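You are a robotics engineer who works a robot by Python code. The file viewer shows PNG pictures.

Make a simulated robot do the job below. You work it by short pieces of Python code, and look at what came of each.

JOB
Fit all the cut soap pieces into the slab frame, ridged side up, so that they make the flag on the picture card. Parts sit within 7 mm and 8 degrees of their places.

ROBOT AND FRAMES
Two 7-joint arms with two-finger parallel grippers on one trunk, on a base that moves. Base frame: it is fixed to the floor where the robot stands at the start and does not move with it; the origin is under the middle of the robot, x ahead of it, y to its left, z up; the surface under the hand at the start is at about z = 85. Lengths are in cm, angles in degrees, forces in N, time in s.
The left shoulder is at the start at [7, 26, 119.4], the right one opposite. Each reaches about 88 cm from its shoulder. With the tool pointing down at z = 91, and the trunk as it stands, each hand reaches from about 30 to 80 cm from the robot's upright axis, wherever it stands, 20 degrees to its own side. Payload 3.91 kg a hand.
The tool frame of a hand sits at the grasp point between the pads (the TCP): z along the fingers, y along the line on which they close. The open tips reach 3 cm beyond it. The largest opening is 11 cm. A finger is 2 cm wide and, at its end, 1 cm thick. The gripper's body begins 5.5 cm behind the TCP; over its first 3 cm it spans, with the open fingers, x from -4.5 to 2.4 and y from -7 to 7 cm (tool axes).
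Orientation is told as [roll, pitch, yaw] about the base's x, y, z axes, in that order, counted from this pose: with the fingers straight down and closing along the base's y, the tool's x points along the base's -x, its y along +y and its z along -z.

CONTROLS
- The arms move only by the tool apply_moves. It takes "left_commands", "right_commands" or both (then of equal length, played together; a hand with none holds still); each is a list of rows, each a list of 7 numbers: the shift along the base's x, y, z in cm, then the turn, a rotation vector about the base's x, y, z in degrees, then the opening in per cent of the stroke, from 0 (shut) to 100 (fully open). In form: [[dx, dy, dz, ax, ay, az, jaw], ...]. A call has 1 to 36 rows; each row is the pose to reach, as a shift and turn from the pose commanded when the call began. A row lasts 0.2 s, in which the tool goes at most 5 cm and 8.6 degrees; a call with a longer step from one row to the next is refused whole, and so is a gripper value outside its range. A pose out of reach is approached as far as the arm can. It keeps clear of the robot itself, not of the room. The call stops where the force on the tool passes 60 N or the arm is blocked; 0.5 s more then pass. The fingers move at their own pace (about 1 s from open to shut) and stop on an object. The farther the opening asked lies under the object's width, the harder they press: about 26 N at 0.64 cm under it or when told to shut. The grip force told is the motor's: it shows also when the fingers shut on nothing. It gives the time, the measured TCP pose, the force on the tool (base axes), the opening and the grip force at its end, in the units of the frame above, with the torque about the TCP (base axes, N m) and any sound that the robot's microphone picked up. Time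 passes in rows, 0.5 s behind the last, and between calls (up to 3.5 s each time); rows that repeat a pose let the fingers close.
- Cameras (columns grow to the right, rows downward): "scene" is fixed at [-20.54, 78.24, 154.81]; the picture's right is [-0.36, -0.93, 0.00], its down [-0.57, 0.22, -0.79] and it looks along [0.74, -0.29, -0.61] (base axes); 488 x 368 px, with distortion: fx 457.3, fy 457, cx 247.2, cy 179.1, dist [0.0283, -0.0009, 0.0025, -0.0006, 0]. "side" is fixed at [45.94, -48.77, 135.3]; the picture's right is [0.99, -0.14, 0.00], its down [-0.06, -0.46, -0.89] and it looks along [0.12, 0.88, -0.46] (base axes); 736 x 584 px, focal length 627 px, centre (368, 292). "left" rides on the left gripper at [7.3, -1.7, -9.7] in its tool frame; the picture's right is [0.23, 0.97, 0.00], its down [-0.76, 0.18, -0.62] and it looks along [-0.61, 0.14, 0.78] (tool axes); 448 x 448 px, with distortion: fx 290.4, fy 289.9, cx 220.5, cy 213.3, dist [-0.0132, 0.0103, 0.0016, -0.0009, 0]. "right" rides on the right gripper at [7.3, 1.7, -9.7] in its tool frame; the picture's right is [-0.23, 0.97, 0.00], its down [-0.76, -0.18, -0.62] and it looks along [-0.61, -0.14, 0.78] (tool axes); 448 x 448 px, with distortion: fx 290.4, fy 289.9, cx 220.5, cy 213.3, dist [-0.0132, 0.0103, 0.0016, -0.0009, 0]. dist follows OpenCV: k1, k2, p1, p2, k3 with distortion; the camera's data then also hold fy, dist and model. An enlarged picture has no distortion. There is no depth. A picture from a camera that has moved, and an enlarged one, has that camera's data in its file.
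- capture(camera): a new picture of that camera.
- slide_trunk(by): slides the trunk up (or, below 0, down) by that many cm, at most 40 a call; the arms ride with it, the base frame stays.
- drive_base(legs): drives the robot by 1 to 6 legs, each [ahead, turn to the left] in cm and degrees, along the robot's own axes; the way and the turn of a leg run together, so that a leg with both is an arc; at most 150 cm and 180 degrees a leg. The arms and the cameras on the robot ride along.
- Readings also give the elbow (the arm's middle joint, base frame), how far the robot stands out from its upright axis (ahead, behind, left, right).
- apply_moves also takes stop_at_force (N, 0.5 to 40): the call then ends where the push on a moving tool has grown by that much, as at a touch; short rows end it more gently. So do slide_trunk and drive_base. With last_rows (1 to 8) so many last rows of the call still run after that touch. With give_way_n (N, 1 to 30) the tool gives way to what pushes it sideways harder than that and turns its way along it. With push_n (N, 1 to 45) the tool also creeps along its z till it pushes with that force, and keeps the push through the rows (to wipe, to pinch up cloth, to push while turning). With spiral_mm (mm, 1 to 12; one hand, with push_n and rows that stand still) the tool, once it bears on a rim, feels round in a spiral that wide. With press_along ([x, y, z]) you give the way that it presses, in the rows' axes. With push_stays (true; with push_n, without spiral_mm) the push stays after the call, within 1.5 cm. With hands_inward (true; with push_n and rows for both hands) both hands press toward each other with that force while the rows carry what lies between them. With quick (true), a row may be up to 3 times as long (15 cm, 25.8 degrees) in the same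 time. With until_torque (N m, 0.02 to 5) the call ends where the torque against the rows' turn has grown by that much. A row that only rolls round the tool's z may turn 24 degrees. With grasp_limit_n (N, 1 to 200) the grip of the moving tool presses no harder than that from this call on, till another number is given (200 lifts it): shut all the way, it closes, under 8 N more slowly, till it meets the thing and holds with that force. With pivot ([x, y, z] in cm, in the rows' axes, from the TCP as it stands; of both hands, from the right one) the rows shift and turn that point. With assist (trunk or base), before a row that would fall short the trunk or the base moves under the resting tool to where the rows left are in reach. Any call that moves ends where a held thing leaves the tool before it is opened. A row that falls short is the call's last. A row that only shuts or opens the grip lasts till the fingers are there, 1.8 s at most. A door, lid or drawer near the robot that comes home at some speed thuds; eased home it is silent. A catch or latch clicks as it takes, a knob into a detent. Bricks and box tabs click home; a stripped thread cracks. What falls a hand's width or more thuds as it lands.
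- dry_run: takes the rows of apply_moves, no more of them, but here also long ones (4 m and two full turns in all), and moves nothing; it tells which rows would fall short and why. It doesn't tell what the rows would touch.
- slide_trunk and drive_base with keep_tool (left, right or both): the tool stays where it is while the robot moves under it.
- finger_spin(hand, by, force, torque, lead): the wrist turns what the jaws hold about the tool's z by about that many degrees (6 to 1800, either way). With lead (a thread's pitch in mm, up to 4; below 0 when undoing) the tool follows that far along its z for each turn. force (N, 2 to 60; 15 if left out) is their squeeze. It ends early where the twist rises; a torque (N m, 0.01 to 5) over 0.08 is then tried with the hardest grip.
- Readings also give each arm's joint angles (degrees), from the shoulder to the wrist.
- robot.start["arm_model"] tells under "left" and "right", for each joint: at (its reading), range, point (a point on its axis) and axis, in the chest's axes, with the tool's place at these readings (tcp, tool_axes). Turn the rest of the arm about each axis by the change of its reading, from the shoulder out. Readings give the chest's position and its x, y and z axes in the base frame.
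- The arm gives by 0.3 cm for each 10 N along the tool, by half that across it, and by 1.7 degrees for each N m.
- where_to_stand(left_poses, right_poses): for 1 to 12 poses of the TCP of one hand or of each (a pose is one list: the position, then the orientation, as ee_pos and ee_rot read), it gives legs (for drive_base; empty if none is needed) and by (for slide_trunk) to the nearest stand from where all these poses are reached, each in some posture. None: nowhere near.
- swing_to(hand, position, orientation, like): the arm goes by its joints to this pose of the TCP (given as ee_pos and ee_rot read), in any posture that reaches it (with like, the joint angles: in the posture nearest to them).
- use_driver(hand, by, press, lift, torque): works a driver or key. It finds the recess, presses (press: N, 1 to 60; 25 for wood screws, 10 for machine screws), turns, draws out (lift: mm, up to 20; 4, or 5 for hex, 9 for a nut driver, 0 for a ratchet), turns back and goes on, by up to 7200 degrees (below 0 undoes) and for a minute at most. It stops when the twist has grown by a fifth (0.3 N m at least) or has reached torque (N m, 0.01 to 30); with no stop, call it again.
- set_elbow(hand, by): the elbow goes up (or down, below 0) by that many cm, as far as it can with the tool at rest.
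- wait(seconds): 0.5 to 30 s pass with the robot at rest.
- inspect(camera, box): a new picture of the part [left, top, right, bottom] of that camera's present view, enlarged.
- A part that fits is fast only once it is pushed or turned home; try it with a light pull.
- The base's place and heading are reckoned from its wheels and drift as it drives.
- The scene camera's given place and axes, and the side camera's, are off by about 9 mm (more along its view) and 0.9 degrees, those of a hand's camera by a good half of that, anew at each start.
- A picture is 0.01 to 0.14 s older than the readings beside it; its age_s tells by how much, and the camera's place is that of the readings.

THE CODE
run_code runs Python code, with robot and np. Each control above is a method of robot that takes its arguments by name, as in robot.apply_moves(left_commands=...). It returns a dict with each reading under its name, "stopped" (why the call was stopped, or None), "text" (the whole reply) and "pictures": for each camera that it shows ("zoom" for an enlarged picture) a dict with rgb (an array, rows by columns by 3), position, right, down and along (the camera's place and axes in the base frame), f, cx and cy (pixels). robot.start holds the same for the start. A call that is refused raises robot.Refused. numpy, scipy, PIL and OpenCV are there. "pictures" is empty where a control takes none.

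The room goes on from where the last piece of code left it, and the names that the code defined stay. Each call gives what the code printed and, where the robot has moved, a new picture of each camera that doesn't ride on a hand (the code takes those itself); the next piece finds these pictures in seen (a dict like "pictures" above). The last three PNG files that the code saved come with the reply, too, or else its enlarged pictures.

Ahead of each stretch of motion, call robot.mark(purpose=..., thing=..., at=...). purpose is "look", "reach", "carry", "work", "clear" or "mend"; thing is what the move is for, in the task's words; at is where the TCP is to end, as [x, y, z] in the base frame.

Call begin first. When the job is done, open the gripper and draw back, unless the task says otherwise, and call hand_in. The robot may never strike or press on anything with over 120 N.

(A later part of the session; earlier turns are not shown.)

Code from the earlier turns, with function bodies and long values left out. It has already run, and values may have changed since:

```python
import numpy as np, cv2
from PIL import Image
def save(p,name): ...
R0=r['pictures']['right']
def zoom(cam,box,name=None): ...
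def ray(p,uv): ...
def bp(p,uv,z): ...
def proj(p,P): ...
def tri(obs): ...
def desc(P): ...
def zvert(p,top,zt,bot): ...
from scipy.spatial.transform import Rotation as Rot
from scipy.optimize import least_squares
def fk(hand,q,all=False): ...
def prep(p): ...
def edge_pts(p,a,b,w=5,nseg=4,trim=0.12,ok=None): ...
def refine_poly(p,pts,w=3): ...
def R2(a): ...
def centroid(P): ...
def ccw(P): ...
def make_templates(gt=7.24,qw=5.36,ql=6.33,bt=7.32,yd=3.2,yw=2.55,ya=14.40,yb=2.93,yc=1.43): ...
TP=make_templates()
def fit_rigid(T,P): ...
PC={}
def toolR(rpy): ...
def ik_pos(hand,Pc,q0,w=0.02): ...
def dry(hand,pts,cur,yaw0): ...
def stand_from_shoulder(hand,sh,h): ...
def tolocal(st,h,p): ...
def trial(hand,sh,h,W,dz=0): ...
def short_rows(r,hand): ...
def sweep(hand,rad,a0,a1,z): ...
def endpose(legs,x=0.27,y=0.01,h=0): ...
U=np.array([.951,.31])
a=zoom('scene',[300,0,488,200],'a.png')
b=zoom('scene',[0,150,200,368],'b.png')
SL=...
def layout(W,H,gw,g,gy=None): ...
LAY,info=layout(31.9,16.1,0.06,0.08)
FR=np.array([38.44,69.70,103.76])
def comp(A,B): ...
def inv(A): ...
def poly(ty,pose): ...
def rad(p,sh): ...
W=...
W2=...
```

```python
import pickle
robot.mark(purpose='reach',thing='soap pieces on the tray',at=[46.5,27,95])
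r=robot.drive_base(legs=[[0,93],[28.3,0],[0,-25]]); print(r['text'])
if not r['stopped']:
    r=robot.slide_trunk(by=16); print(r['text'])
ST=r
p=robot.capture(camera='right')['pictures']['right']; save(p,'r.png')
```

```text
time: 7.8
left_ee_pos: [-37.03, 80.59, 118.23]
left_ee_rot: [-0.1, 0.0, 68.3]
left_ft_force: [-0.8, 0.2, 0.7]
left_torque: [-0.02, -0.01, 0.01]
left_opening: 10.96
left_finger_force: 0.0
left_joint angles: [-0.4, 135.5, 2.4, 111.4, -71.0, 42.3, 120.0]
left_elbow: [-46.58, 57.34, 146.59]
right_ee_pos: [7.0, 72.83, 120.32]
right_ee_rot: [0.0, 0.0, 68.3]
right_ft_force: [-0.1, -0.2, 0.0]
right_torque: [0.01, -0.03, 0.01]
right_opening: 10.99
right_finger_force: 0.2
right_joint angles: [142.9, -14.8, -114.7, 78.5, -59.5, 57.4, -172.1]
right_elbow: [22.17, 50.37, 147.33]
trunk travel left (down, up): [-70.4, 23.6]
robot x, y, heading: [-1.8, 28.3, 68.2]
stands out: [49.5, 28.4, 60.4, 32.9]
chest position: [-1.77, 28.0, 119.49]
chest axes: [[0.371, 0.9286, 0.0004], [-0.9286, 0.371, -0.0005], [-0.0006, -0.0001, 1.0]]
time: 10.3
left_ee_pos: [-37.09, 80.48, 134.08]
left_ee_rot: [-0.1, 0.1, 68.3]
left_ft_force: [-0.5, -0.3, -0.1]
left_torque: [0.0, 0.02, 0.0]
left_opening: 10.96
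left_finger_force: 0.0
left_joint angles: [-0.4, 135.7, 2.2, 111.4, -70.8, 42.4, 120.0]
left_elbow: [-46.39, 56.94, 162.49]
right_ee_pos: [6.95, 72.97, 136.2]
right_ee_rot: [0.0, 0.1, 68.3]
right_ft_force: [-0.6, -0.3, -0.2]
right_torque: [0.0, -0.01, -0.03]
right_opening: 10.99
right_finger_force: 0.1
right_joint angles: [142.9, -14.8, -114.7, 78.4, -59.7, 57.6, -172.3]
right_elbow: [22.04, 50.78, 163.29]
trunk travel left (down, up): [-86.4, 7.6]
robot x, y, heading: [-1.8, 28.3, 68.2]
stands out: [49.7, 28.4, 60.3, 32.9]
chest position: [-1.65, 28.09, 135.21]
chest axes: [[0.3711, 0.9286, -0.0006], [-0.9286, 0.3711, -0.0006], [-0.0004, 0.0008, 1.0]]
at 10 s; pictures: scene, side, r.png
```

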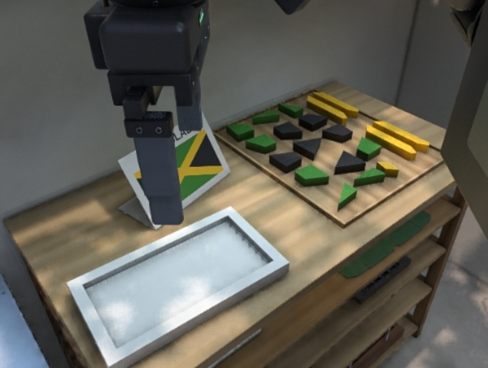

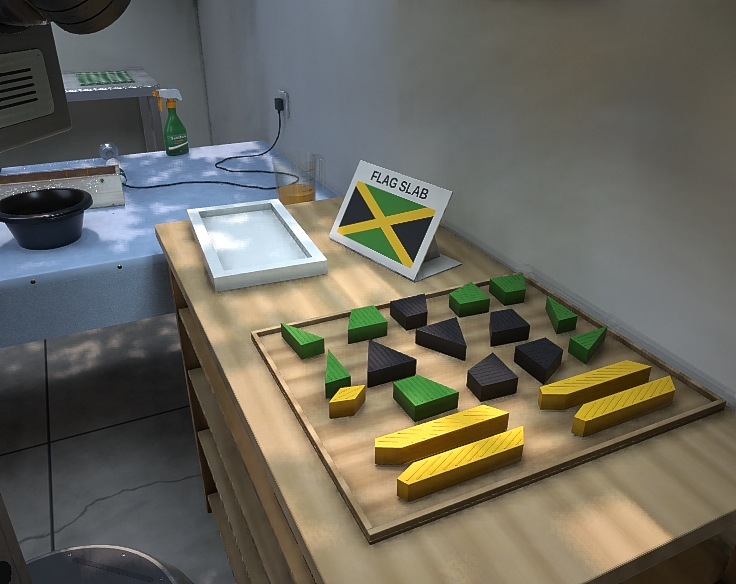

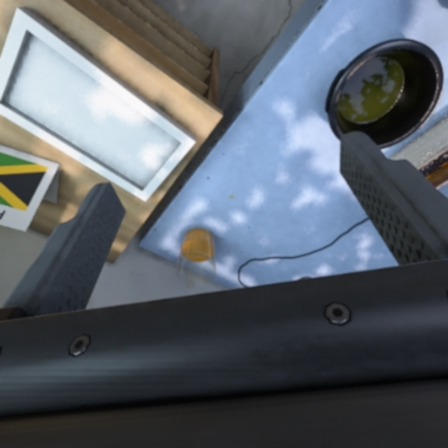

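```python
import itertools
def wrap(a): return (a+180)%360-180
def grips():
    G={}
    T=TP['GT']; v=T[np.argmin(np.abs(desc(T)[1]-90))]; n=np.array([1,-2])/5**.5; w=((T-v)@n).max()
    G['GT']=(np.r_[v+n*w/2+0.15*np.array([2,1])/5**.5,-63.435-90],w)
    T=TP['GQ']; G['GQ']=(np.array([(T[:,0].min()+T[:,0].max())/2,T[:,1].max()-2.2,-90]),np.ptp(T[:,0]))
    T=TP['BQ']; G['BQ']=(np.array([(T[:,0].min()+T[:,0].max())/2,T[:,1].min()+2.2,-90]),np.ptp(T[:,0]))
    T=TP['BT']; G['BT']=(np.array([(T[:,0].min()+T[:,0].max())/2,0,-90]),np.ptp(T[:,0]))
    T=TP['Y']; n=np.array([-1,2])/5**.5; G['Y']=(np.r_[n*((T@n).max()+(T@n).min())/2,26.565],np.ptp(T@n))
    G['YD']=(np.array([0,0,26.565]),np.ptp(TP['YD']@n))
    for k in ('GT','GQ','BQ','Y'):
        g,w=G[k]; G[k+'m']=(np.array([-g[0],g[1],-g[2]]),w)
    G['YD2']=(np.array([0,0,-26.565]),G['YD'][1])
    return G
GR=grips()
def pdist(P,Q):
    best=-1e9
    for A,B in ((P,Q),(Q,P)):
        for i in range(len(A)):
            e=A[(i+1)%len(A)]-A[i]; n=np.array([e[1],-e[0]])/np.linalg.norm(e); best=max(best,((B-A[i])@n).min())
    return best
def fingers(g,o):
    return [ccw(np.array([[-1,s*o/2],[1,s*o/2],[1,s*(o/2+1)],[-1,s*(o/2+1)]])@R2(g[2]).T+g[:2]) for s in(1,-1)]
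for k,v in PC.items():
    g=comp(v['pose'],GR[v['type']][0]); o=GR[v['type']][1]+1.2
    d=min((pdist(f,poly(w['type'],w['pose'])),j) for f in fingers(g,o) for j,w in PC.items() if j!=k); print(k,g,round(o,2),round(d[0],2),d[1])
CH=np.array(ST['chest position']); HD=68.2
def yawc(xy,z=91,dz=13):
    q=np.array(ST['right_joint angles'][:6]); a=np.array([45,62.]) 
    for p in [(30,72),(45,62)]+([(55,42),((55+xy[0])/2,(42+xy[1])/2)] if xy[1]<48 else [])+[xy]:
        pc=np.r_[R2(-HD)@(np.array(p[:2])-CH[:2]),z-119.4-dz]; q,e,y0=ik_pos('right',pc,q)
    return (y0+HD)%360-360,q
YC={}
for k,v in PC.items(): YC[k],q=yawc(v['pose'][:2]); print(k,round(YC[k]),q.round(0))
for k,v in LAY.items(): YC['s'+k],q=yawc(comp(FR,v)[:2]); print(k,round(YC['s'+k]),q.round(0))
```

```text
GT1 [ 47.66  27.02 -41.19] 4.44 2.86 GT2
GT2 [51.17 17.77 82.74] 4.44 0.52 BT1
GQ1 [56.9  32.62 14.46] 6.56 2.09 BT1
BT1 [  57.36   22.48 -162.73] 8.52 1.7 GQ4
YD [  51.94   13.77 -121.91] 3.76 0.3 GT2
BQ1 [64.05 34.77 18.34] 6.56 1.93 BT2
BT2 [68.11 25.71 21.39] 8.52 1.66 BQ3
GQ2 [  73.94   37.07 -258.07] 6.56 1.8 GQ3
GQ3 [ 81.81  40.18 190.65] 6.56 2.85 GT3
BQ2 [ 77.63  28.82 190.66] 6.56 2.16 BQ4
BQ3 [ 70.91  15.74 -76.84] 6.56 1.98 GQ4
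GT3 [86.82 28.74 80.11] 4.44 2.73 GT4
GT4 [  85.81   21.48 -134.55] 4.44 1.51 BQ4
BQ4 [  79.37   20.17 -250.73] 6.56 1.37 GT4
GQ4 [60.89 13.46 19.19] 6.56 1.68 BT1
Y1 [ 61.92   6.16 197.21] 3.75 1.02 Y2
Y2 [63.45  1.22 17.17] 3.75 1.02 Y1
Y3 [ 83.75  12.89 197.24] 3.75 0.85 Y4
Y4 [85.72  8.27 17.21] 3.75 0.85 Y3
GT1 -165 [ 45.  89. -94. 138. -53. -34.]
GT2 -193 [  35.  104. -103.  131.  -26.  -27.]
GQ1 -177 [ 54.  90. -91. 121. -57. -18.]
BT1 -193 [ 42. 103. -97. 121. -36. -15.]
YD -204 [  30.  108. -110.  127.  -12.  -21.]
BQ1 -187 [ 60.  87. -92. 104. -60.  -9.]
BT2 -198 [ 50.  95. -89. 100. -50.  -3.]
GQ2 -203 [ 69.  79. -96.  77. -62.   2.]
GQ3 -219 [  75.   64. -108.   41.  -63.   19.]
BQ2 -214 [ 58.  86. -90.  73. -58.   7.]
BQ3 -209 [ 43. 102. -97.  92. -36.   8.]
GT3 -224 [  72.   66. -124.   28.  -53.   38.]
GT4 -227 [  66.   72. -123.   27.  -49.   42.]
BQ4 -220 [ 47.  92. -90.  68. -49.  16.]
GQ4 -205 [  38.  109. -106.  111.  -23.   -5.]
Y1 -211 [  34.  111. -115.  105.  -10.    2.]
Y2 -213 [  34.  110. -123.   97.   -2.    9.]
Y3 -230 [ 41.  87. -93.  46. -46.  31.]
Y4 -228 [  39.   83. -105.   31.  -36.   47.]
GT_I -134 [  86.    9. -116.   75.  -63.    3.]
GT_III -147 [  86.   39. -116.   94.  -62.   -5.]
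GT_II -120 [  86.   28. -119.  112.  -62.  -14.]
GT_IV -158 [  84.   13. -117.   52.  -63.   12.]
GQ_I -130 [  86.   17. -117.   89.  -62.   -3.]
GQ_III -147 [  86.   31. -116.   85.  -62.   -1.]
GQ_II -126 [  87.   23. -118.  100.  -62.   -8.]
GQ_IV -150 [  86.   23. -116.   73.  -62.    4.]
BQ_I -150 [  84.    1. -119.   48.  -64.   14.]
BQ_III -139 [  85.   44. -117.  110.  -63.  -13.]
BQ_II -128 [  85.   39. -118.  117.  -63.  -17.]
BQ_IV -156 [  83.   -0. -126.   37.  -61.   23.]
BT_P -146 [  85.   12. -116.   66.  -63.    6.]
BT_N -134 [  86.   35. -117.  104.  -62.  -10.]
Y_I -139 [  85.   10. -116.   71.  -63.    4.]
Y_III -142 [  86.   38. -116.   99.  -62.   -7.]
Y_II -125 [  86.   31. -118.  110.  -62.  -13.]
Y_IV -154 [  84.   12. -117.   57.  -63.   10.]
YD -138 [  86.   24. -116.   88.  -62.   -2.]
at 10 s; pictures: none, as the robot has not moved
```

```python
import random
def options(k,s):
    v=PC[k]; out=[]
    for gk in ([v['type']] if k!='YD' else ['YD','YD2']):
      g=comp(v['pose'],GR[gk][0]); u=g[:2]@U
      for m in range(-4,4):
        yp=g[2]+180*m
        if abs(yp-YC[k])>140: continue
        if u>86 and abs(wrap(yp+180-18))<80: continue
        D=LAY[s][2]+FR[2]-v['pose'][2]
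        for n in range(-4,5):
            ys=yp+D+(360 if k!='YD' else 180)*n
            if abs(ys-YC['s'+s])<=140 and abs(ys-yp)<200: out.append((gk,yp,ys))
    return out
OPT={(k,s):options(k,s) for k in PC for s in SL if SL[s][0]==PC[k]['type']}
def solve(seq,y0=68.3,p0=np.array([7,73.])):
    st={None:(0,y0,[])}; p=p0
    for k,s in seq:
        pk=PC[k]['pose'][:2]; ps=comp(FR,LAY[s])[:2]; ns={}
        def c(dy,dp): return max(abs(dy)/8,dp/4.5)+abs(dy)/25
        for o in OPT[(k,s)]:
            b=min(((v[0]+c(o[1]-v[1],np.linalg.norm(pk-p)),v[2]) for v in st.values()),key=lambda x:x[0])
            ns[o]=(b[0]+c(o[2]-o[1],np.linalg.norm(pk-ps)),o[2],b[1]+[(k,s)+o])
        if not ns: return 1e9,[]
        st=ns; p=ps
    b=min(st.values(),key=lambda v:v[0]); return b[0],b[2]
groups=[['GT1'],['GT2'],['GT3','GT4'],['GQ1','GQ2','GQ3','GQ4'],['BQ1','BQ2','BQ3','BQ4'],['BT1','BT2'],['Y1','Y2','Y3','Y4'],['YD']]
types={}
for k,v in PC.items(): types.setdefault(v['type'],[]).append(k)
def mk(gs,flip):
    asg={}
    for t,ks in types.items():
        ss=[s for s in SL if SL[s][0]==t]; ss=ss[::-1] if flip[t] else ss
        asg.update(dict(zip(ks,ss)))
    return [(k,asg[k]) for g in gs for k in g]
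random.seed(1); best=(1e18,)
for rep in range(6):
    gs=[random.sample(g,len(g)) for g in groups]; flip={t:random.random()<.5 for t in types}; c0,pl=solve(mk(gs,flip))
    for it in range(500):
        g2=[list(g) for g in gs]; f2=dict(flip)
        for _ in range(random.choice([1,2])):
            if random.random()<.5: t=random.choice(list(types)); f2[t]=not f2[t]
            else: random.shuffle(random.choice(g2))
        c1,p1=solve(mk(g2,f2))
        if c1<=c0: gs,flip,c0,pl=g2,f2,c1,p1
    if c0<best[0]: best=(c0,pl)
print(best[0]); PLAN=best[1]
for k,s,gk,yp,ys in PLAN: print(k,s,gk,round(yp),round(ys),'q7',round(YC[k]-yp),round(YC['s'+s]-ys),'cam az in frame',round(wrap(ys+180-FR[2])))
```

```text
1000000000.0
at 10 s; pictures: none, as the robot has not moved
```

```python
for k,v in OPT.items(): print(k,[(round(a),round(b)) for g,a,b in v])
```

```text
('GT1', 'GT_I') [(-221, -230), (-41, -50)]
('GT1', 'GT_III') [(-221, -50), (-41, -230)]
('GT2', 'GT_II') [(-277, -103)]
('GT2', 'GT_IV') [(-277, -283), (-97, -103)]
('GQ1', 'GQ_II') []
('GQ1', 'GQ_IV') [(-166, -166)]
('BT1', 'BT_P') []
('BT1', 'BT_N') [(-163, -166)]
('YD', 'YD') [(-302, -230), (-122, -230), (-122, -50), (-175, -103)]
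('BQ1', 'BQ_II') []
('BQ1', 'BQ_IV') [(-162, -166)]
('BT2', 'BT_P') [(-159, -166)]
('BT2', 'BT_N') []
('GQ2', 'GQ_I') [(-78, -166)]
('GQ2', 'GQ_III') [(-258, -166)]
('GQ3', 'GQ_II') []
('GQ3', 'GQ_IV') [(-349, -166)]
('BQ2', 'BQ_II') [(-169, -166)]
('BQ2', 'BQ_IV') [(-349, -166)]
('BQ3', 'BQ_I') [(-257, -166)]
('BQ3', 'BQ_III') [(-77, -166)]
('GT3', 'GT_II') [(-280, -103)]
('GT3', 'GT_IV') [(-280, -283)]
('GT4', 'GT_I') [(-315, -230)]
('GT4', 'GT_III') []
('BQ4', 'BQ_I') []
('BQ4', 'BQ_III') [(-251, -166)]
('GQ4', 'GQ_I') [(-161, -166)]
('GQ4', 'GQ_III') [(-341, -166)]
('Y1', 'Y_I') [(-163, -230)]
('Y1', 'Y_III') [(-343, -230), (-163, -50)]
('Y2', 'Y_II') [(-163, -103)]
('Y2', 'Y_IV') [(-163, -283)]
('Y3', 'Y_I') [(-163, -230)]
('Y3', 'Y_III') [(-343, -230), (-163, -50)]
('Y4', 'Y_II') [(-163, -103)]
('Y4', 'Y_IV') [(-163, -283)]
at 10 s; pictures: none, as the robot has not moved
```

```python
OPT[('GQ1','GQ_II')]=[('GQm',-165.54,13.76)]
random.seed(1); best=(1e18,)
for rep in range(10):
    gs=[random.sample(g,len(g)) for g in groups]; c0=1e9
    while c0>=1e9:
        flip={t:random.random()<.5 for t in types}; c0,pl=solve(mk(gs,flip))
    for it in range(600):
        g2=[list(g) for g in gs]; f2=dict(flip)
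        for _ in range(random.choice([1,2])):
            if random.random()<.5: t=random.choice(list(types)); f2[t]=not f2[t]
            else: random.shuffle(random.choice(g2))
        c1,p1=solve(mk(g2,f2))
        if c1<=c0: gs,flip,c0,pl=g2,f2,c1,p1
    if c0<best[0]: best=(c0,pl)
print(best[0]); PLAN=best[1]
for k,s,gk,yp,ys in PLAN: print(k,s,gk,round(yp),round(ys),'q7',round(YC[k]-yp),round(YC['s'+s]-ys),'cam az in frame',round(wrap(ys+180-FR[2])))
```

```text
676.758400130222
GT1 GT_III GT -41 -230 q7 -124 82 cam az in frame -153
GT2 GT_II GTm -277 -103 q7 84 -18 cam az in frame -27
GT3 GT_IV GTm -280 -283 q7 56 125 cam az in frame 153
GT4 GT_I GT -315 -230 q7 87 96 cam az in frame -153
GQ3 GQ_IV GQm -349 -166 q7 130 16 cam az in frame -90
GQ1 GQ_II GQm -166 14 q7 -11 -140 cam az in frame 90
GQ4 GQ_I GQ -161 -166 q7 -44 36 cam az in frame -90
GQ2 GQ_III GQ -258 -166 q7 55 20 cam az in frame -90
BQ3 BQ_I BQ -257 -166 q7 48 17 cam az in frame -90
BQ4 BQ_III BQ -251 -166 q7 31 28 cam az in frame -90
BQ1 BQ_IV BQm -162 -166 q7 -25 10 cam az in frame -90
BQ2 BQ_II BQm -169 -166 q7 -44 39 cam az in frame -90
BT1 BT_N BT -163 -166 q7 -30 32 cam az in frame -90
BT2 BT_P BT -159 -166 q7 -40 21 cam az in frame -90
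Y4 Y_IV Ym -163 -283 q7 -65 129 cam az in frame 153
Y3 Y_III Y -343 -230 q7 112 87 cam az in frame -153
Y1 Y_I Y -163 -230 q7 -48 91 cam az in frame -153
Y2 Y_II Ym -163 -103 q7 -50 -23 cam az in frame -27
YD YD YD -122 -50 q7 -82 -88 cam az in frame 27
at 10 s; pictures: none, as the robot has not moved
```

```python
CMD=np.array([6.95,72.97,136.2,68.3,100.])   # x,y,z,yaw(unwrapped),jaw as commanded
LAST=ST
def smooth(W,rr=None):
    W=[np.array(w,float) for w in W]; out=[W[0]]
    def L(a,b): return max(np.linalg.norm((b-a)[:3]),1e-6)
    for i in range(1,len(W)-1):
        a,b,c=W[i-1:i+2]; r=(rr[i-1] if rr else 10)
        r1,r2=(r if np.ndim(r) else (r,r))
        p=b+(a-b)*min(r1/L(a,b),0.5 if i>1 else 0.95); q=b+(c-b)*min(r2/L(b,c),0.5 if i<len(W)-2 else 0.95)
        out+=[(1-t)**2*p+2*t*(1-t)*b+t*t*q for t in np.linspace(0,1,25)]
    out.append(W[-1]); D=[out[0]]
    for a,b in zip(out[:-1],out[1:]):
        n=int(max(np.linalg.norm((b-a)[:3])/0.05,abs(b[3]-a[3])/0.3,1)); D+=[a+(b-a)*t for t in np.linspace(0,1,n+1)[1:]]
    return np.array(D)
def timed(D,v0=0.7,v1=0.5,vmax=4.6,acc=1.1,wmax=8.2):
    d=np.diff(D,axis=0); ds=np.maximum(np.linalg.norm(d[:,:3],axis=1),np.abs(d[:,3])*4.6/wmax)+1e-9; s=np.r_[0,np.cumsum(ds)]; sm=(s[1:]+s[:-1])/2
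    v=np.minimum(vmax,np.minimum(np.sqrt(v0**2+2*acc*sm),np.sqrt(v1**2+2*acc*(s[-1]-sm))))
    t=np.r_[0,np.cumsum(ds/v)]; N=max(1,int(np.ceil(t[-1]))); tt=np.linspace(0,t[-1],N+1)[1:]
    return np.stack([np.interp(tt,t,D[:,j]) for j in range(5)],1)
def torows(P,c=None):
    c=CMD if c is None else c
    return [[float(x) for x in (*(p[:3]-c[:3]),0,0,p[3]-c[3],np.clip(p[4],0,100))] for p in P]
def path(W,rr=None,**k): return timed(smooth([CMD]+list(W),rr),**k)
def brief(r):
    e=np.array(r['right_ee_pos'])-CMD[:3]
    print('t',r['time'],'pos',r['right_ee_pos'],'rot',r['right_ee_rot'],'err',e.round(2),round(wrap(r['right_ee_rot'][2]-CMD[3]),2),'F',r['right_ft_force'],'T',r['right_torque'],'open',r['right_opening'],r['right_finger_force'],'q',np.round(r['right_joint angles']).astype(int).tolist(),'chest',r['chest position'][2],'STOP:' if r['stopped'] else '',r['stopped'] or '')
    known=('time','left_','right_','trunk','robot x','stands','chest')
    for l in r['text'].split('\n'):
        if l.strip() and not l.startswith(known): print('   !',l)
def run(P,check=True,**kw):
    global CMD,LAST
    P=np.array(P,float); assert len(P)<=36,len(P)
    rows=torows(P)
    if check:
        t=robot.dry_run(right_commands=rows)['text']
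        if 'every row is in reach' not in t: raise RuntimeError(t)
    r=robot.apply_moves(right_commands=rows,**kw); LAST=r
    if r['stopped']:
        CMD=np.r_[r['right_ee_pos'],P[-1][3]+wrap(r['right_ee_rot'][2]-P[-1][3]),P[-1][4]]
    else: CMD=P[-1].copy()
    brief(r); return r
def dryW(W):
    W=np.array([np.r_[w[:4],50] for w in W]); return robot.dry_run(right_commands=torows(W))['text']
lead=[(33,68,108,20),(45,46,99,-15),(50,33,95,-35),(47.7,27,94.3,-41),(47.7,27,90.8,-41),(47.7,27,94.5,-41),(53,34,96,-80),(46,63,97,-230),(46,63,91.5,-230)]
print(dryW(lead))
print(dryW(lead+[(46,63,96,-230),(53,40,96,-250),(51.2,17.8,94.5,-277),(51.2,17.8,90.8,-277),(51.2,17.8,95,-277),(53,38,96,-200),(34,59,97,-103)]))
```

```text
every row is in reach
every row is in reach
at 10 s; pictures: scene, side
```

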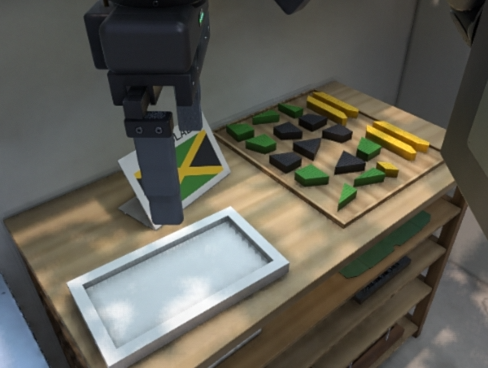

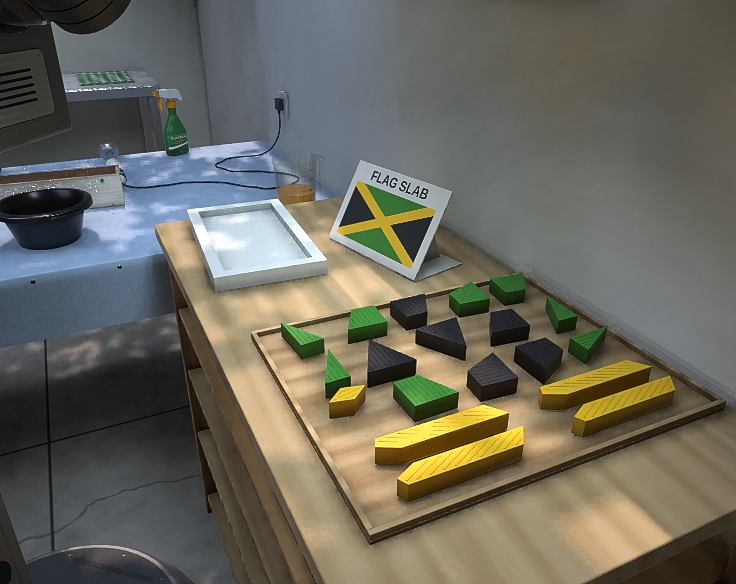

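```python
VIEWS=[]
BOXES=[[x,y,x+160,y+160] for y in (0,140) for x in (0,144,288)]
def look(tag,boxes=BOXES):
    full=robot.capture(camera='right')['pictures']['right']
    tiles=[robot.inspect(camera='right',box=b)['pictures']['zoom'] for b in boxes]
    v=dict(tag=tag,full=full,tiles=tiles,C=np.array(full['position'],float),R=np.stack([full['right'],full['down'],full['along']],1),
           tcp=np.array(LAST['right_ee_pos']),rpy=np.array(LAST['right_ee_rot']),open=LAST['right_opening'],cmd=CMD.copy(),q=LAST['right_joint angles'])
    u,s,vt=np.linalg.svd(v['R']); v['R']=u@vt
    VIEWS.append(v); return v
v0=look('start')
robot.mark(purpose='reach',thing='green triangle soap piece',at=[47.7,27,90.8])
run(path([(33,68,107,20,100)]))
v1=look('over frame'); save(v1['full'],'r.png')
```

```text
t 13.1 pos [33.33, 67.74, 106.71] rot [-0.3, 0.1, 20.2] err [ 0.33 -0.26 -0.29] 0.2 F [-0.4, 0.2, 0.5] T [0.0, 0.01, 0.0] open 10.99 0.1 q [110, 19, -129, 108, -54, 10, -137] chest 135.52  
   ! right joints allow a turn about the tool's z of: [310.0, -40.0]
at 13 s; pictures: scene, side, r.png
```

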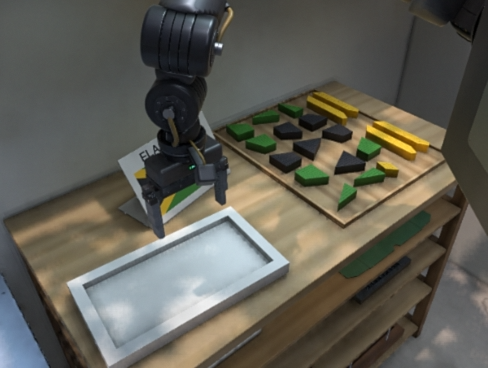

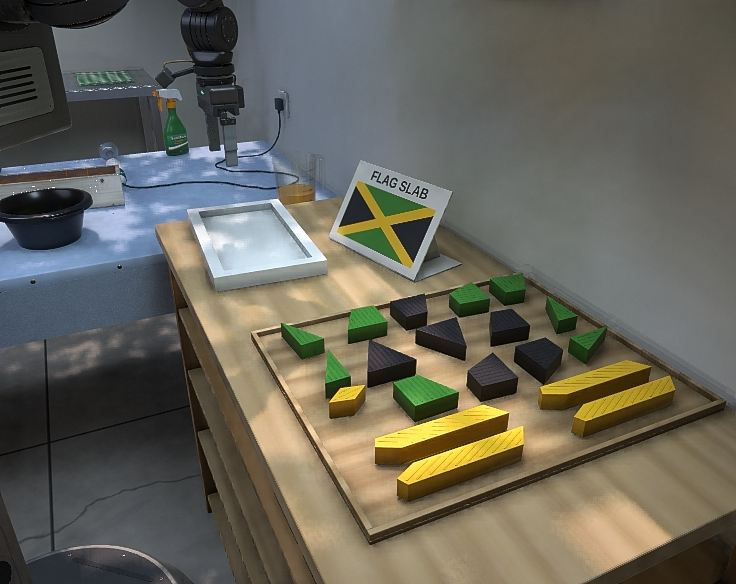

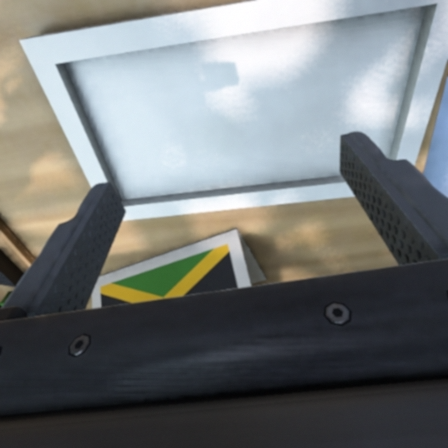

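```python
def camtool(v):
    T=toolR(v['rpy']); return T.T@(v['C']-v['tcp']), T.T@v['R']
for v in VIEWS:
    t,R=camtool(v); print(t,Rot.from_matrix(R).as_rotvec(degrees=True),[x['position'] for x in v['tiles']][::5],v['full']['position'])
t,R=camtool(dict(rpy=robot.start['right_ee_rot'],tcp=np.array(robot.start['right_ee_pos']),C=R0['position'],R=np.stack([R0['right'],R0['down'],R0['along']],1))); print(t,Rot.from_matrix(R).as_rotvec(degrees=True))
run(path([(44,52,102,0,70),(52,35,98,-28,45)],rr=[10]))
v2=look('way to GT1'); save(v2['full'],'r.png')
t,R=camtool(v2); print(t,Rot.from_matrix(R).as_rotvec(degrees=True))
```

```text
[ 7.28  1.62 -9.7 ] [-27.3  -34.65  98.77] [array([  2.76,  66.82, 145.91]), array([  2.76,  66.82, 145.91])] [  2.76  66.82 145.91]
[ 7.27  1.84 -9.8 ] [-27.43 -34.62  98.81] [array([ 25.87,  67.01, 116.51]), array([ 25.87,  67.01, 116.51])] [ 25.87  67.01 116.51]
[ 7.33  1.74 -9.71] [-27.43 -34.49  98.77]
t 16.3 pos [52.19, 34.91, 98.27] rot [0.1, 0.1, -28.2] err [ 0.19 -0.09  0.27] -0.2 F [0.1, -0.3, 0.5] T [-0.01, -0.02, 0.0] open 4.98 0.0 q [99, 87, -127, 133, -68, -18, -131] chest 135.03  
   ! right joints allow a turn about the tool's z of: [300.0, -40.0]
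[ 7.26  1.5  -9.77] [-27.35 -34.43  98.73]
at 16 s; pictures: scene, side, r.png
```

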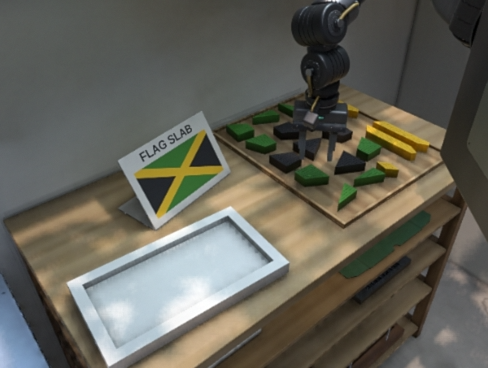

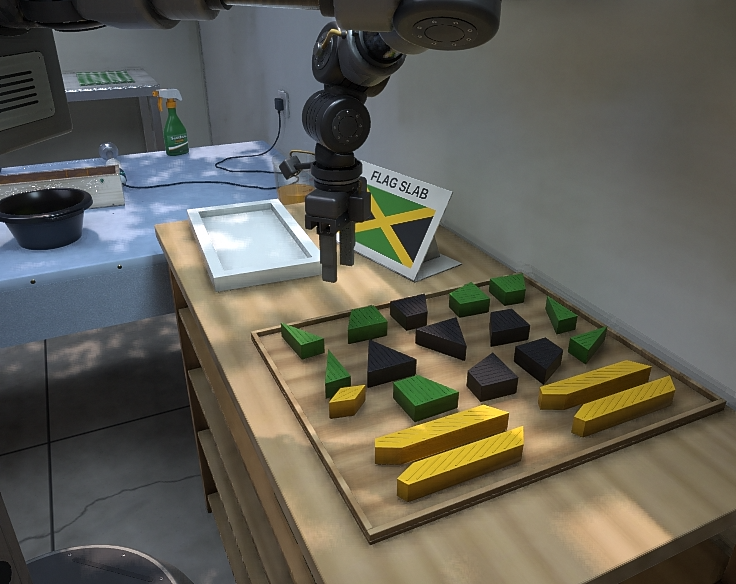

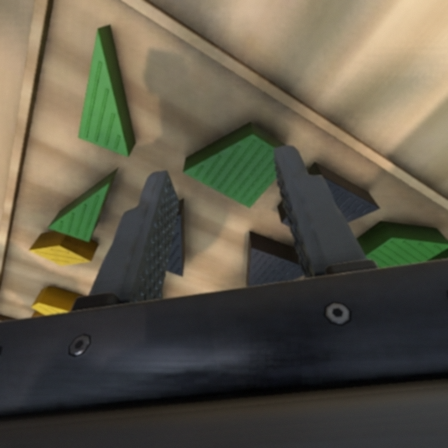

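```python
M=dict(delta=np.zeros(6),FR=FR.copy(),dims=np.array([31.85,16.05,2.1]),zf=np.array([88.1,86.6]),zt=88.5,zp=89.2,hp=2.6)
for k,v in PC.items(): v['where']='tray'; v['pose0']=v['pose'].copy()
CT=np.array([7.3,1.7,-9.7]); RT=Rot.from_rotvec([-27.38,-34.57,98.77],degrees=True).as_matrix()
def campose(v,delta=None,n=None):
    d=M['delta'] if delta is None else delta; n=v.get('n',np.zeros(6)) if n is None else n
    C=v['C']+v['R']@d[:3]; R=v['R']@Rot.from_rotvec(d[3:],degrees=True).as_matrix()
    Tt=v['R']@RT.T; tcp=v['C']-Tt@CT; N=Rot.from_rotvec(n[3:],degrees=True).as_matrix()
    return tcp+n[:3]+N@(C-tcp),N@R
def toolpose(v):
    n=v.get('n',np.zeros(6)); Tt=v['R']@RT.T; tcp=v['C']-Tt@CT
    return tcp+n[:3],Rot.from_rotvec(n[3:],degrees=True).as_matrix()@Tt
def yawof(T): return np.degrees(np.arctan2(-T[0,1],T[1,1]))
def rect(W,H): return np.array([[-W/2,-H/2],[W/2,-H/2],[W/2,H/2],[-W/2,H/2]])
def lift(P,z): return np.c_[P,np.full(len(P),z)]
def frame_polys(FRp=None,dims=None,zf=None):
    FRp=M['FR'] if FRp is None else FRp; dims=M['dims'] if dims is None else dims; zf=M['zf'] if zf is None else zf
    tr=lambda P:P@R2(FRp[2]).T+FRp[:2]
    return {'Fin':lift(tr(rect(*dims[:2])),zf[0]),'Fout':lift(tr(rect(dims[0]+2*dims[2],dims[1]+2*dims[2])),zf[0]),'Ffl':lift(tr(rect(*dims[:2])),zf[1])}
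def ztop(k):
    v=PC[k]; return v['z'] if v['where']=='held' else (M['zt'] if v['where']=='tray' else M['zp'])
def world():
    o=frame_polys()
    for k,v in PC.items(): o[k]=lift(poly(v['type'],v['pose']),ztop(k))
    return o
def prism_planes(P2,z0,z1,grow=0):
    N=[];D=[]
    for i in range(len(P2)):
        e=P2[(i+1)%len(P2)]-P2[i]; n=np.array([e[1],-e[0],0])/np.linalg.norm(e); N.append(n); D.append(n[:2]@P2[i]+grow)
    N+=[[0,0,1],[0,0,-1]]; D+=[z1,-z0]; return np.array(N,float),np.array(D)
def hit(C,X,N,D):
    d=X-C; a=d@N.T; b=D-N@C
    with np.errstate(divide='ignore',invalid='ignore'): t=b/a
    t0=np.where(a<0,t,-np.inf).max(1); t1=np.where(a>0,t,np.inf).min(1)
    return (np.maximum(t0,0)<np.minimum(t1,0.999))
def boxp(x0,x1,y0,y1,z0,z1): return prism_planes(np.array([[x0,y0],[x1,y0],[x1,y1],[x0,y1]],float),z0,z1)
def hidden(v,X,me,Wd):
    C,R=campose(v); tcp,T=toolpose(v); Ct=T.T@(C-tcp); Xt=(X-tcp)@T; o=v['open']/2; m=v.get('fm',0.15); h=np.zeros(len(X),bool)
    B=[boxp(-5,2.4+m,-9,9,-9,-5.4+m)]
    for s in (1,-1):
        for (a,b,z0,z1,xx) in ((o-m,o+1.05+m,-1,3+m,1.05+m),(o-m,o+1.9+m,-5.5,0.6+m,1.1+m),(o-m-.1,o+2.4+m,-6,-3.6,1.3+m)):
            B.append(boxp(-xx,xx,min(s*a,s*b),max(s*a,s*b),z0,z1))
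    for N,D in B: h|=hit(Ct,Xt,N,D)
    for k in PC:
        if k!=me and np.linalg.norm(Wd[k].mean(0)[:2]-X.mean(0)[:2])<40:
            z=Wd[k][:,2].mean(); same=abs(z-X[0,2])<0.15
            if not same: h|=hit(C,X,*prism_planes(Wd[k][:,:2],z-M['hp'],z+0.1,0.08))
    if me=='Ffl':
        zr=Wd['Fin'][0,2]; Y=C+(X-C)*((zr-C[2])/(X[:,2]-C[2]))[:,None]; N,D=prism_planes(Wd['Fin'][:,:2],0,200,-0.12); h|=((Y@N.T-D)>0).any(1)
    return h
def tproj(t,C,R,X):
    c=(X-C)@R; return np.c_[c[:,0]/c[:,2]*t['f']+t['cx'],c[:,1]/c[:,2]*t['f']+t['cy']],c[:,2]
def mosaic(v,f=750):
    if 'mos' not in v:
        s=f/290.4; Wm,Hm=int(448*s),int(305*s); t0=dict(f=f,cx=220.5*s,cy=213.3*s); im=np.zeros((Hm,Wm,3),np.uint8)
        for t in v['tiles']:
            k=f/t['f']; A=np.array([[k,0,t0['cx']-k*t['cx']],[0,k,t0['cy']-k*t['cy']]])
            w=cv2.warpAffine(t['rgb'],A,(Wm,Hm),flags=cv2.INTER_LINEAR); m=cv2.warpAffine(np.full((448,448),255,np.uint8),A,(Wm,Hm))>250; im[m]=w[m]
        t0['rgb']=im; v['mos']=t0
    return v['mos']
def overlay(v,name,Wd=None,lines=True,gain=1.0):
    t=mosaic(v); im=np.clip(t['rgb']*gain,0,255).astype(np.uint8); C,R=campose(v); Wd=Wd or world()
    if lines:
      for k,P in Wd.items():
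        for i in range(len(P)):
            X=P[i]+np.linspace(0,1,40)[:,None]*(P[(i+1)%len(P)]-P[i]); uv,z=tproj(t,C,R,X); ok=(z>1)&~hidden(v,X,k,Wd)&(np.abs(uv)<3000).all(1)
            for j in range(39):
                if ok[j] and ok[j+1]: cv2.line(im,tuple((uv[j]*16).astype(int)),tuple((uv[j+1]*16).astype(int)),(255,0,0),1,cv2.LINE_AA,4)
    for m in v.get('meas',[]):
        cv2.circle(im,(int((m[2]*t['f']+t['cx'])*16),int((m[3]*t['f']+t['cy'])*16)),32,(0,255,255),-1,cv2.LINE_AA,4)
    Image.fromarray(im).save(name)
overlay(v0,'a.png'); overlay(v1,'b.png'); overlay(v2,'c.png')
```

```text
at 16 s; pictures: a.png, b.png, c.png
```

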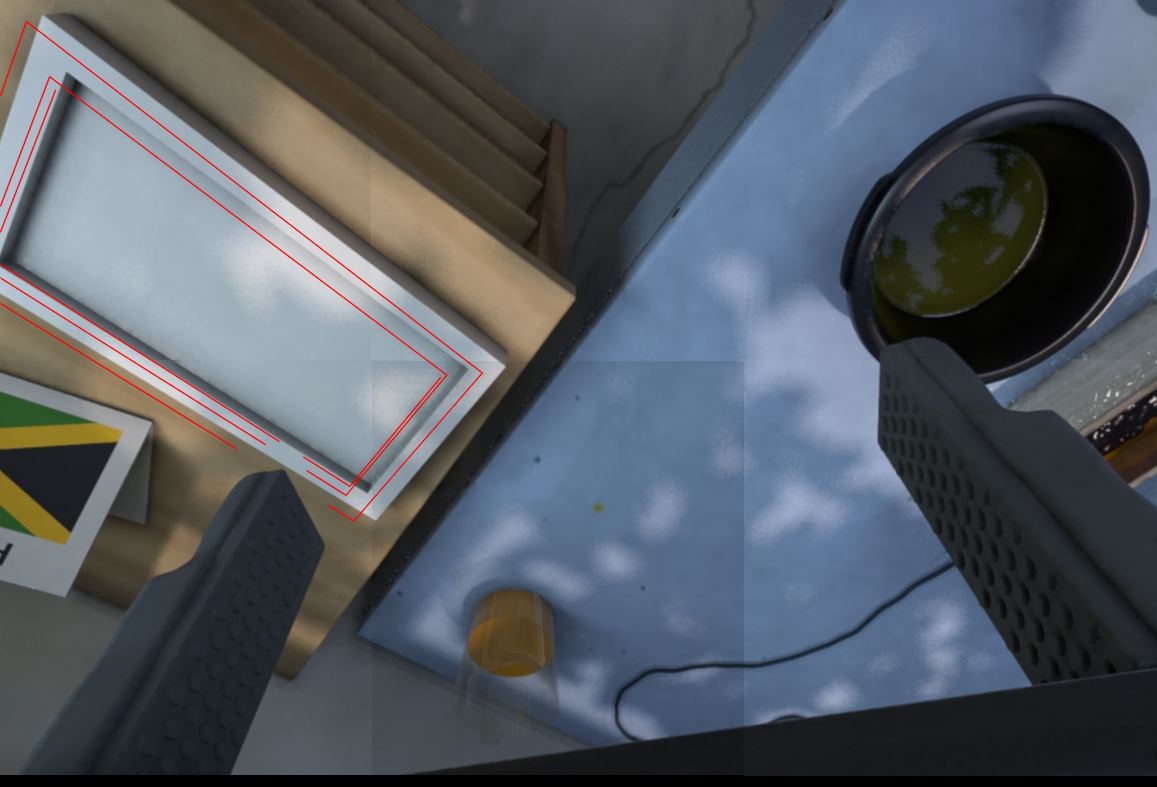

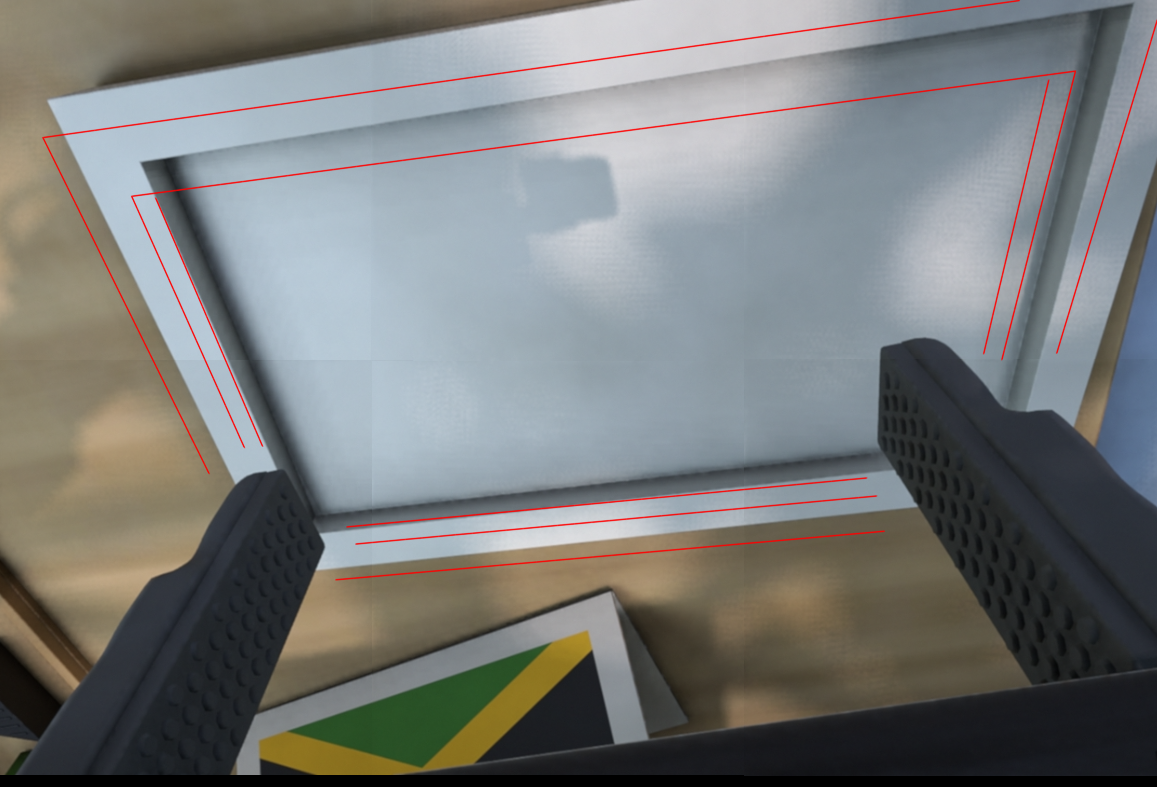

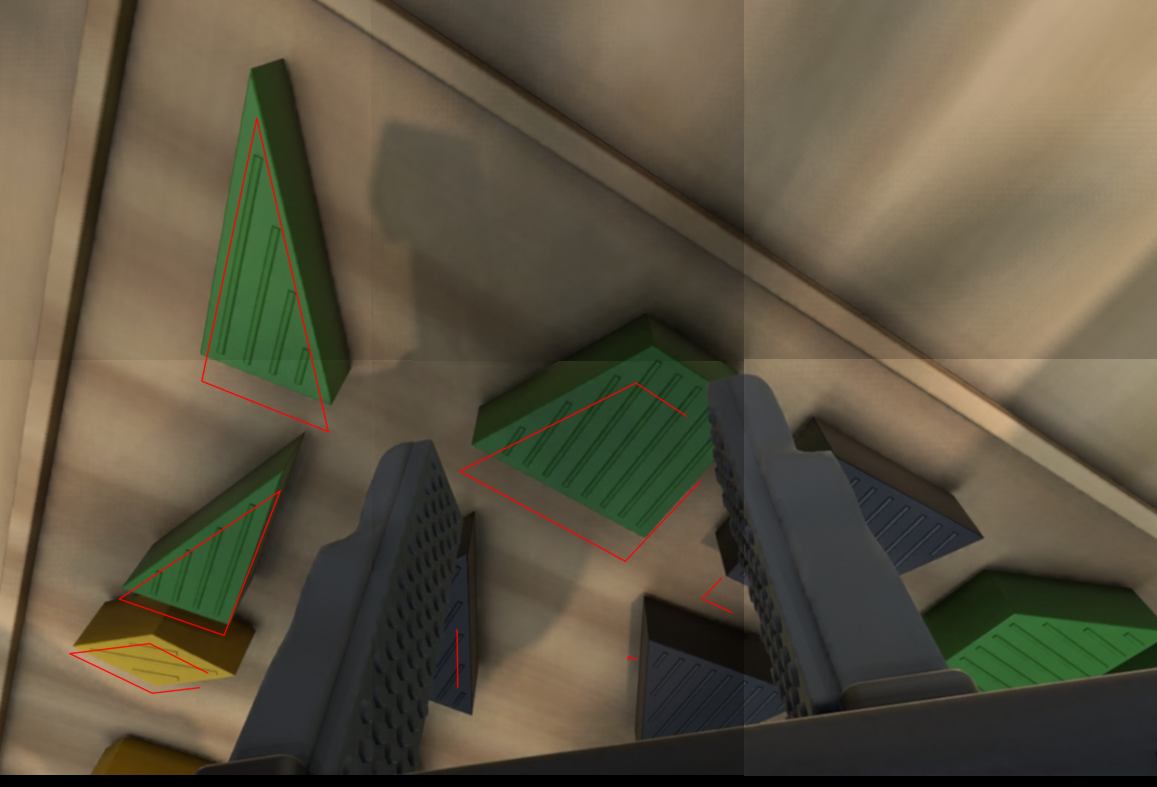

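```python
def nearest_vertex(v,k,uv):
    C,R=campose(v); P=world()[k]; q,_=tproj(mosaic(v),C,R,P); return int(np.argmin(np.linalg.norm(q-uv,axis=1)))
man=[(v0,'Fout',(43,14)),(v0,'Fout',(506,361)),(v0,'Fout',(375,519)),(v0,'Fin',(66,72)),(v0,'Fin',(470,364)),(v0,'Fin',(368,492)),
(v1,'Fout',(47,100)),(v1,'Fin',(141,162)),(v1,'Fin',(1133,3)),
(v2,'GT1',(251,68)),(v2,'GT1',(201,353)),(v2,'GT1',(332,404)),(v2,'GQ1',(652,345)),(v2,'GQ1',(472,443)),(v2,'GQ1',(643,537)),(v2,'GT2',(119,586)),(v2,'GT2',(228,624)),(v2,'YD',(73,646)),(v2,'YD',(151,634)),(v2,'YD',(237,675))]
W0=world(); man=[(v,k,nearest_vertex(v,k,np.array(uv)),np.array(uv)) for v,k,uv in man]
fing=[(v1,(0.93,5.5,2.93),(881,347)),(v1,(-0.93,5.5,2.93),(878,440)),(v1,(0.93,-5.5,2.93),(283,471)),(v1,(-0.93,-5.5,2.93),(325,547)),
      (v2,(0.93,-2.49,2.93),(432,441)),(v2,(-0.93,-2.49,2.93),(463,512)),(v2,(0.93,2.49,2.93),(710,381))]
def f(x):
    d=x[:6]; r=[]
    for v,k,i,uv in man:
        g=x[6:10] if k[0]=='F' else x[10:14]
        X=W0[k][i].copy(); c=np.array([38,70.]) if k[0]=='F' else np.array([52,25.]); X[:2]=R2(g[2])@(X[:2]-c)+c+g[:2]; X[2]+=g[3]
        C,R=campose(v,d); r+=list((tproj(mosaic(v),C,R,X[None])[0][0]-uv)/2)
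    for v,p,uv in fing:
        tcp,T=toolpose(v); C,R=campose(v,d); r+=list((tproj(mosaic(v),C,R,(tcp+T@p)[None])[0][0]-uv)/4)
    return np.r_[r,d[:3]/0.4,d[3:]/0.4,(x[8]-x[12])/0.3,(x[9]-x[13])/0.2]
s=least_squares(f,np.zeros(14)); print(s.x); print(s.fun.round(1))
M['delta']=s.x[:6].copy(); g=s.x[6:10]; c=np.array([38,70.]); M['FR']=np.r_[R2(g[2])@(FR[:2]-c)+c+g[:2],FR[2]+g[2]]; M['zf']=np.array([88.1,86.6])+g[3]; M['zp']=89.2+g[3]
g=s.x[10:14]; c=np.array([52,25.]); M['zt']=88.5+g[3]
for k,v in PC.items(): v['pose']=np.r_[R2(g[2])@(v['pose0'][:2]-c)+c+g[:2],v['pose0'][2]+g[2]]
overlay(v0,'a.png'); overlay(v1,'b.png'); overlay(v2,'c.png')
```

```text
[-0.13 -0.19  0.48  0.08  0.02 -0.25 -1.5   0.65  1.43 -0.17 -0.44  0.84  1.42 -0.16]
[ 0.1  0.4 -1.2  1.5 -0.2 -0.8  0.5 -0.7 -1.2  1.4 -0.6 -0.4  0.5  0.4 -0.4 -0.2 -0.  -1.2 -0.5 -1.1 -0.7  0.1 -0.   0.5  0.4  0.7 -1.2  1.   0.1  0.8  1.1
  0.2  0.7 -0.5 -0.3 -0.8  1.3 -0.6 -0.4 -0.4  0.2 -0.1  0.2  0.   0.4 -0.4  0.2 -0.6  0.7 -0.6  0.7  1.5 -1.4  0.5 -0.3 -0.5  1.2  0.2  0.1 -0.6  0.  -0.1]
at 16 s; pictures: a.png, b.png, c.png
```

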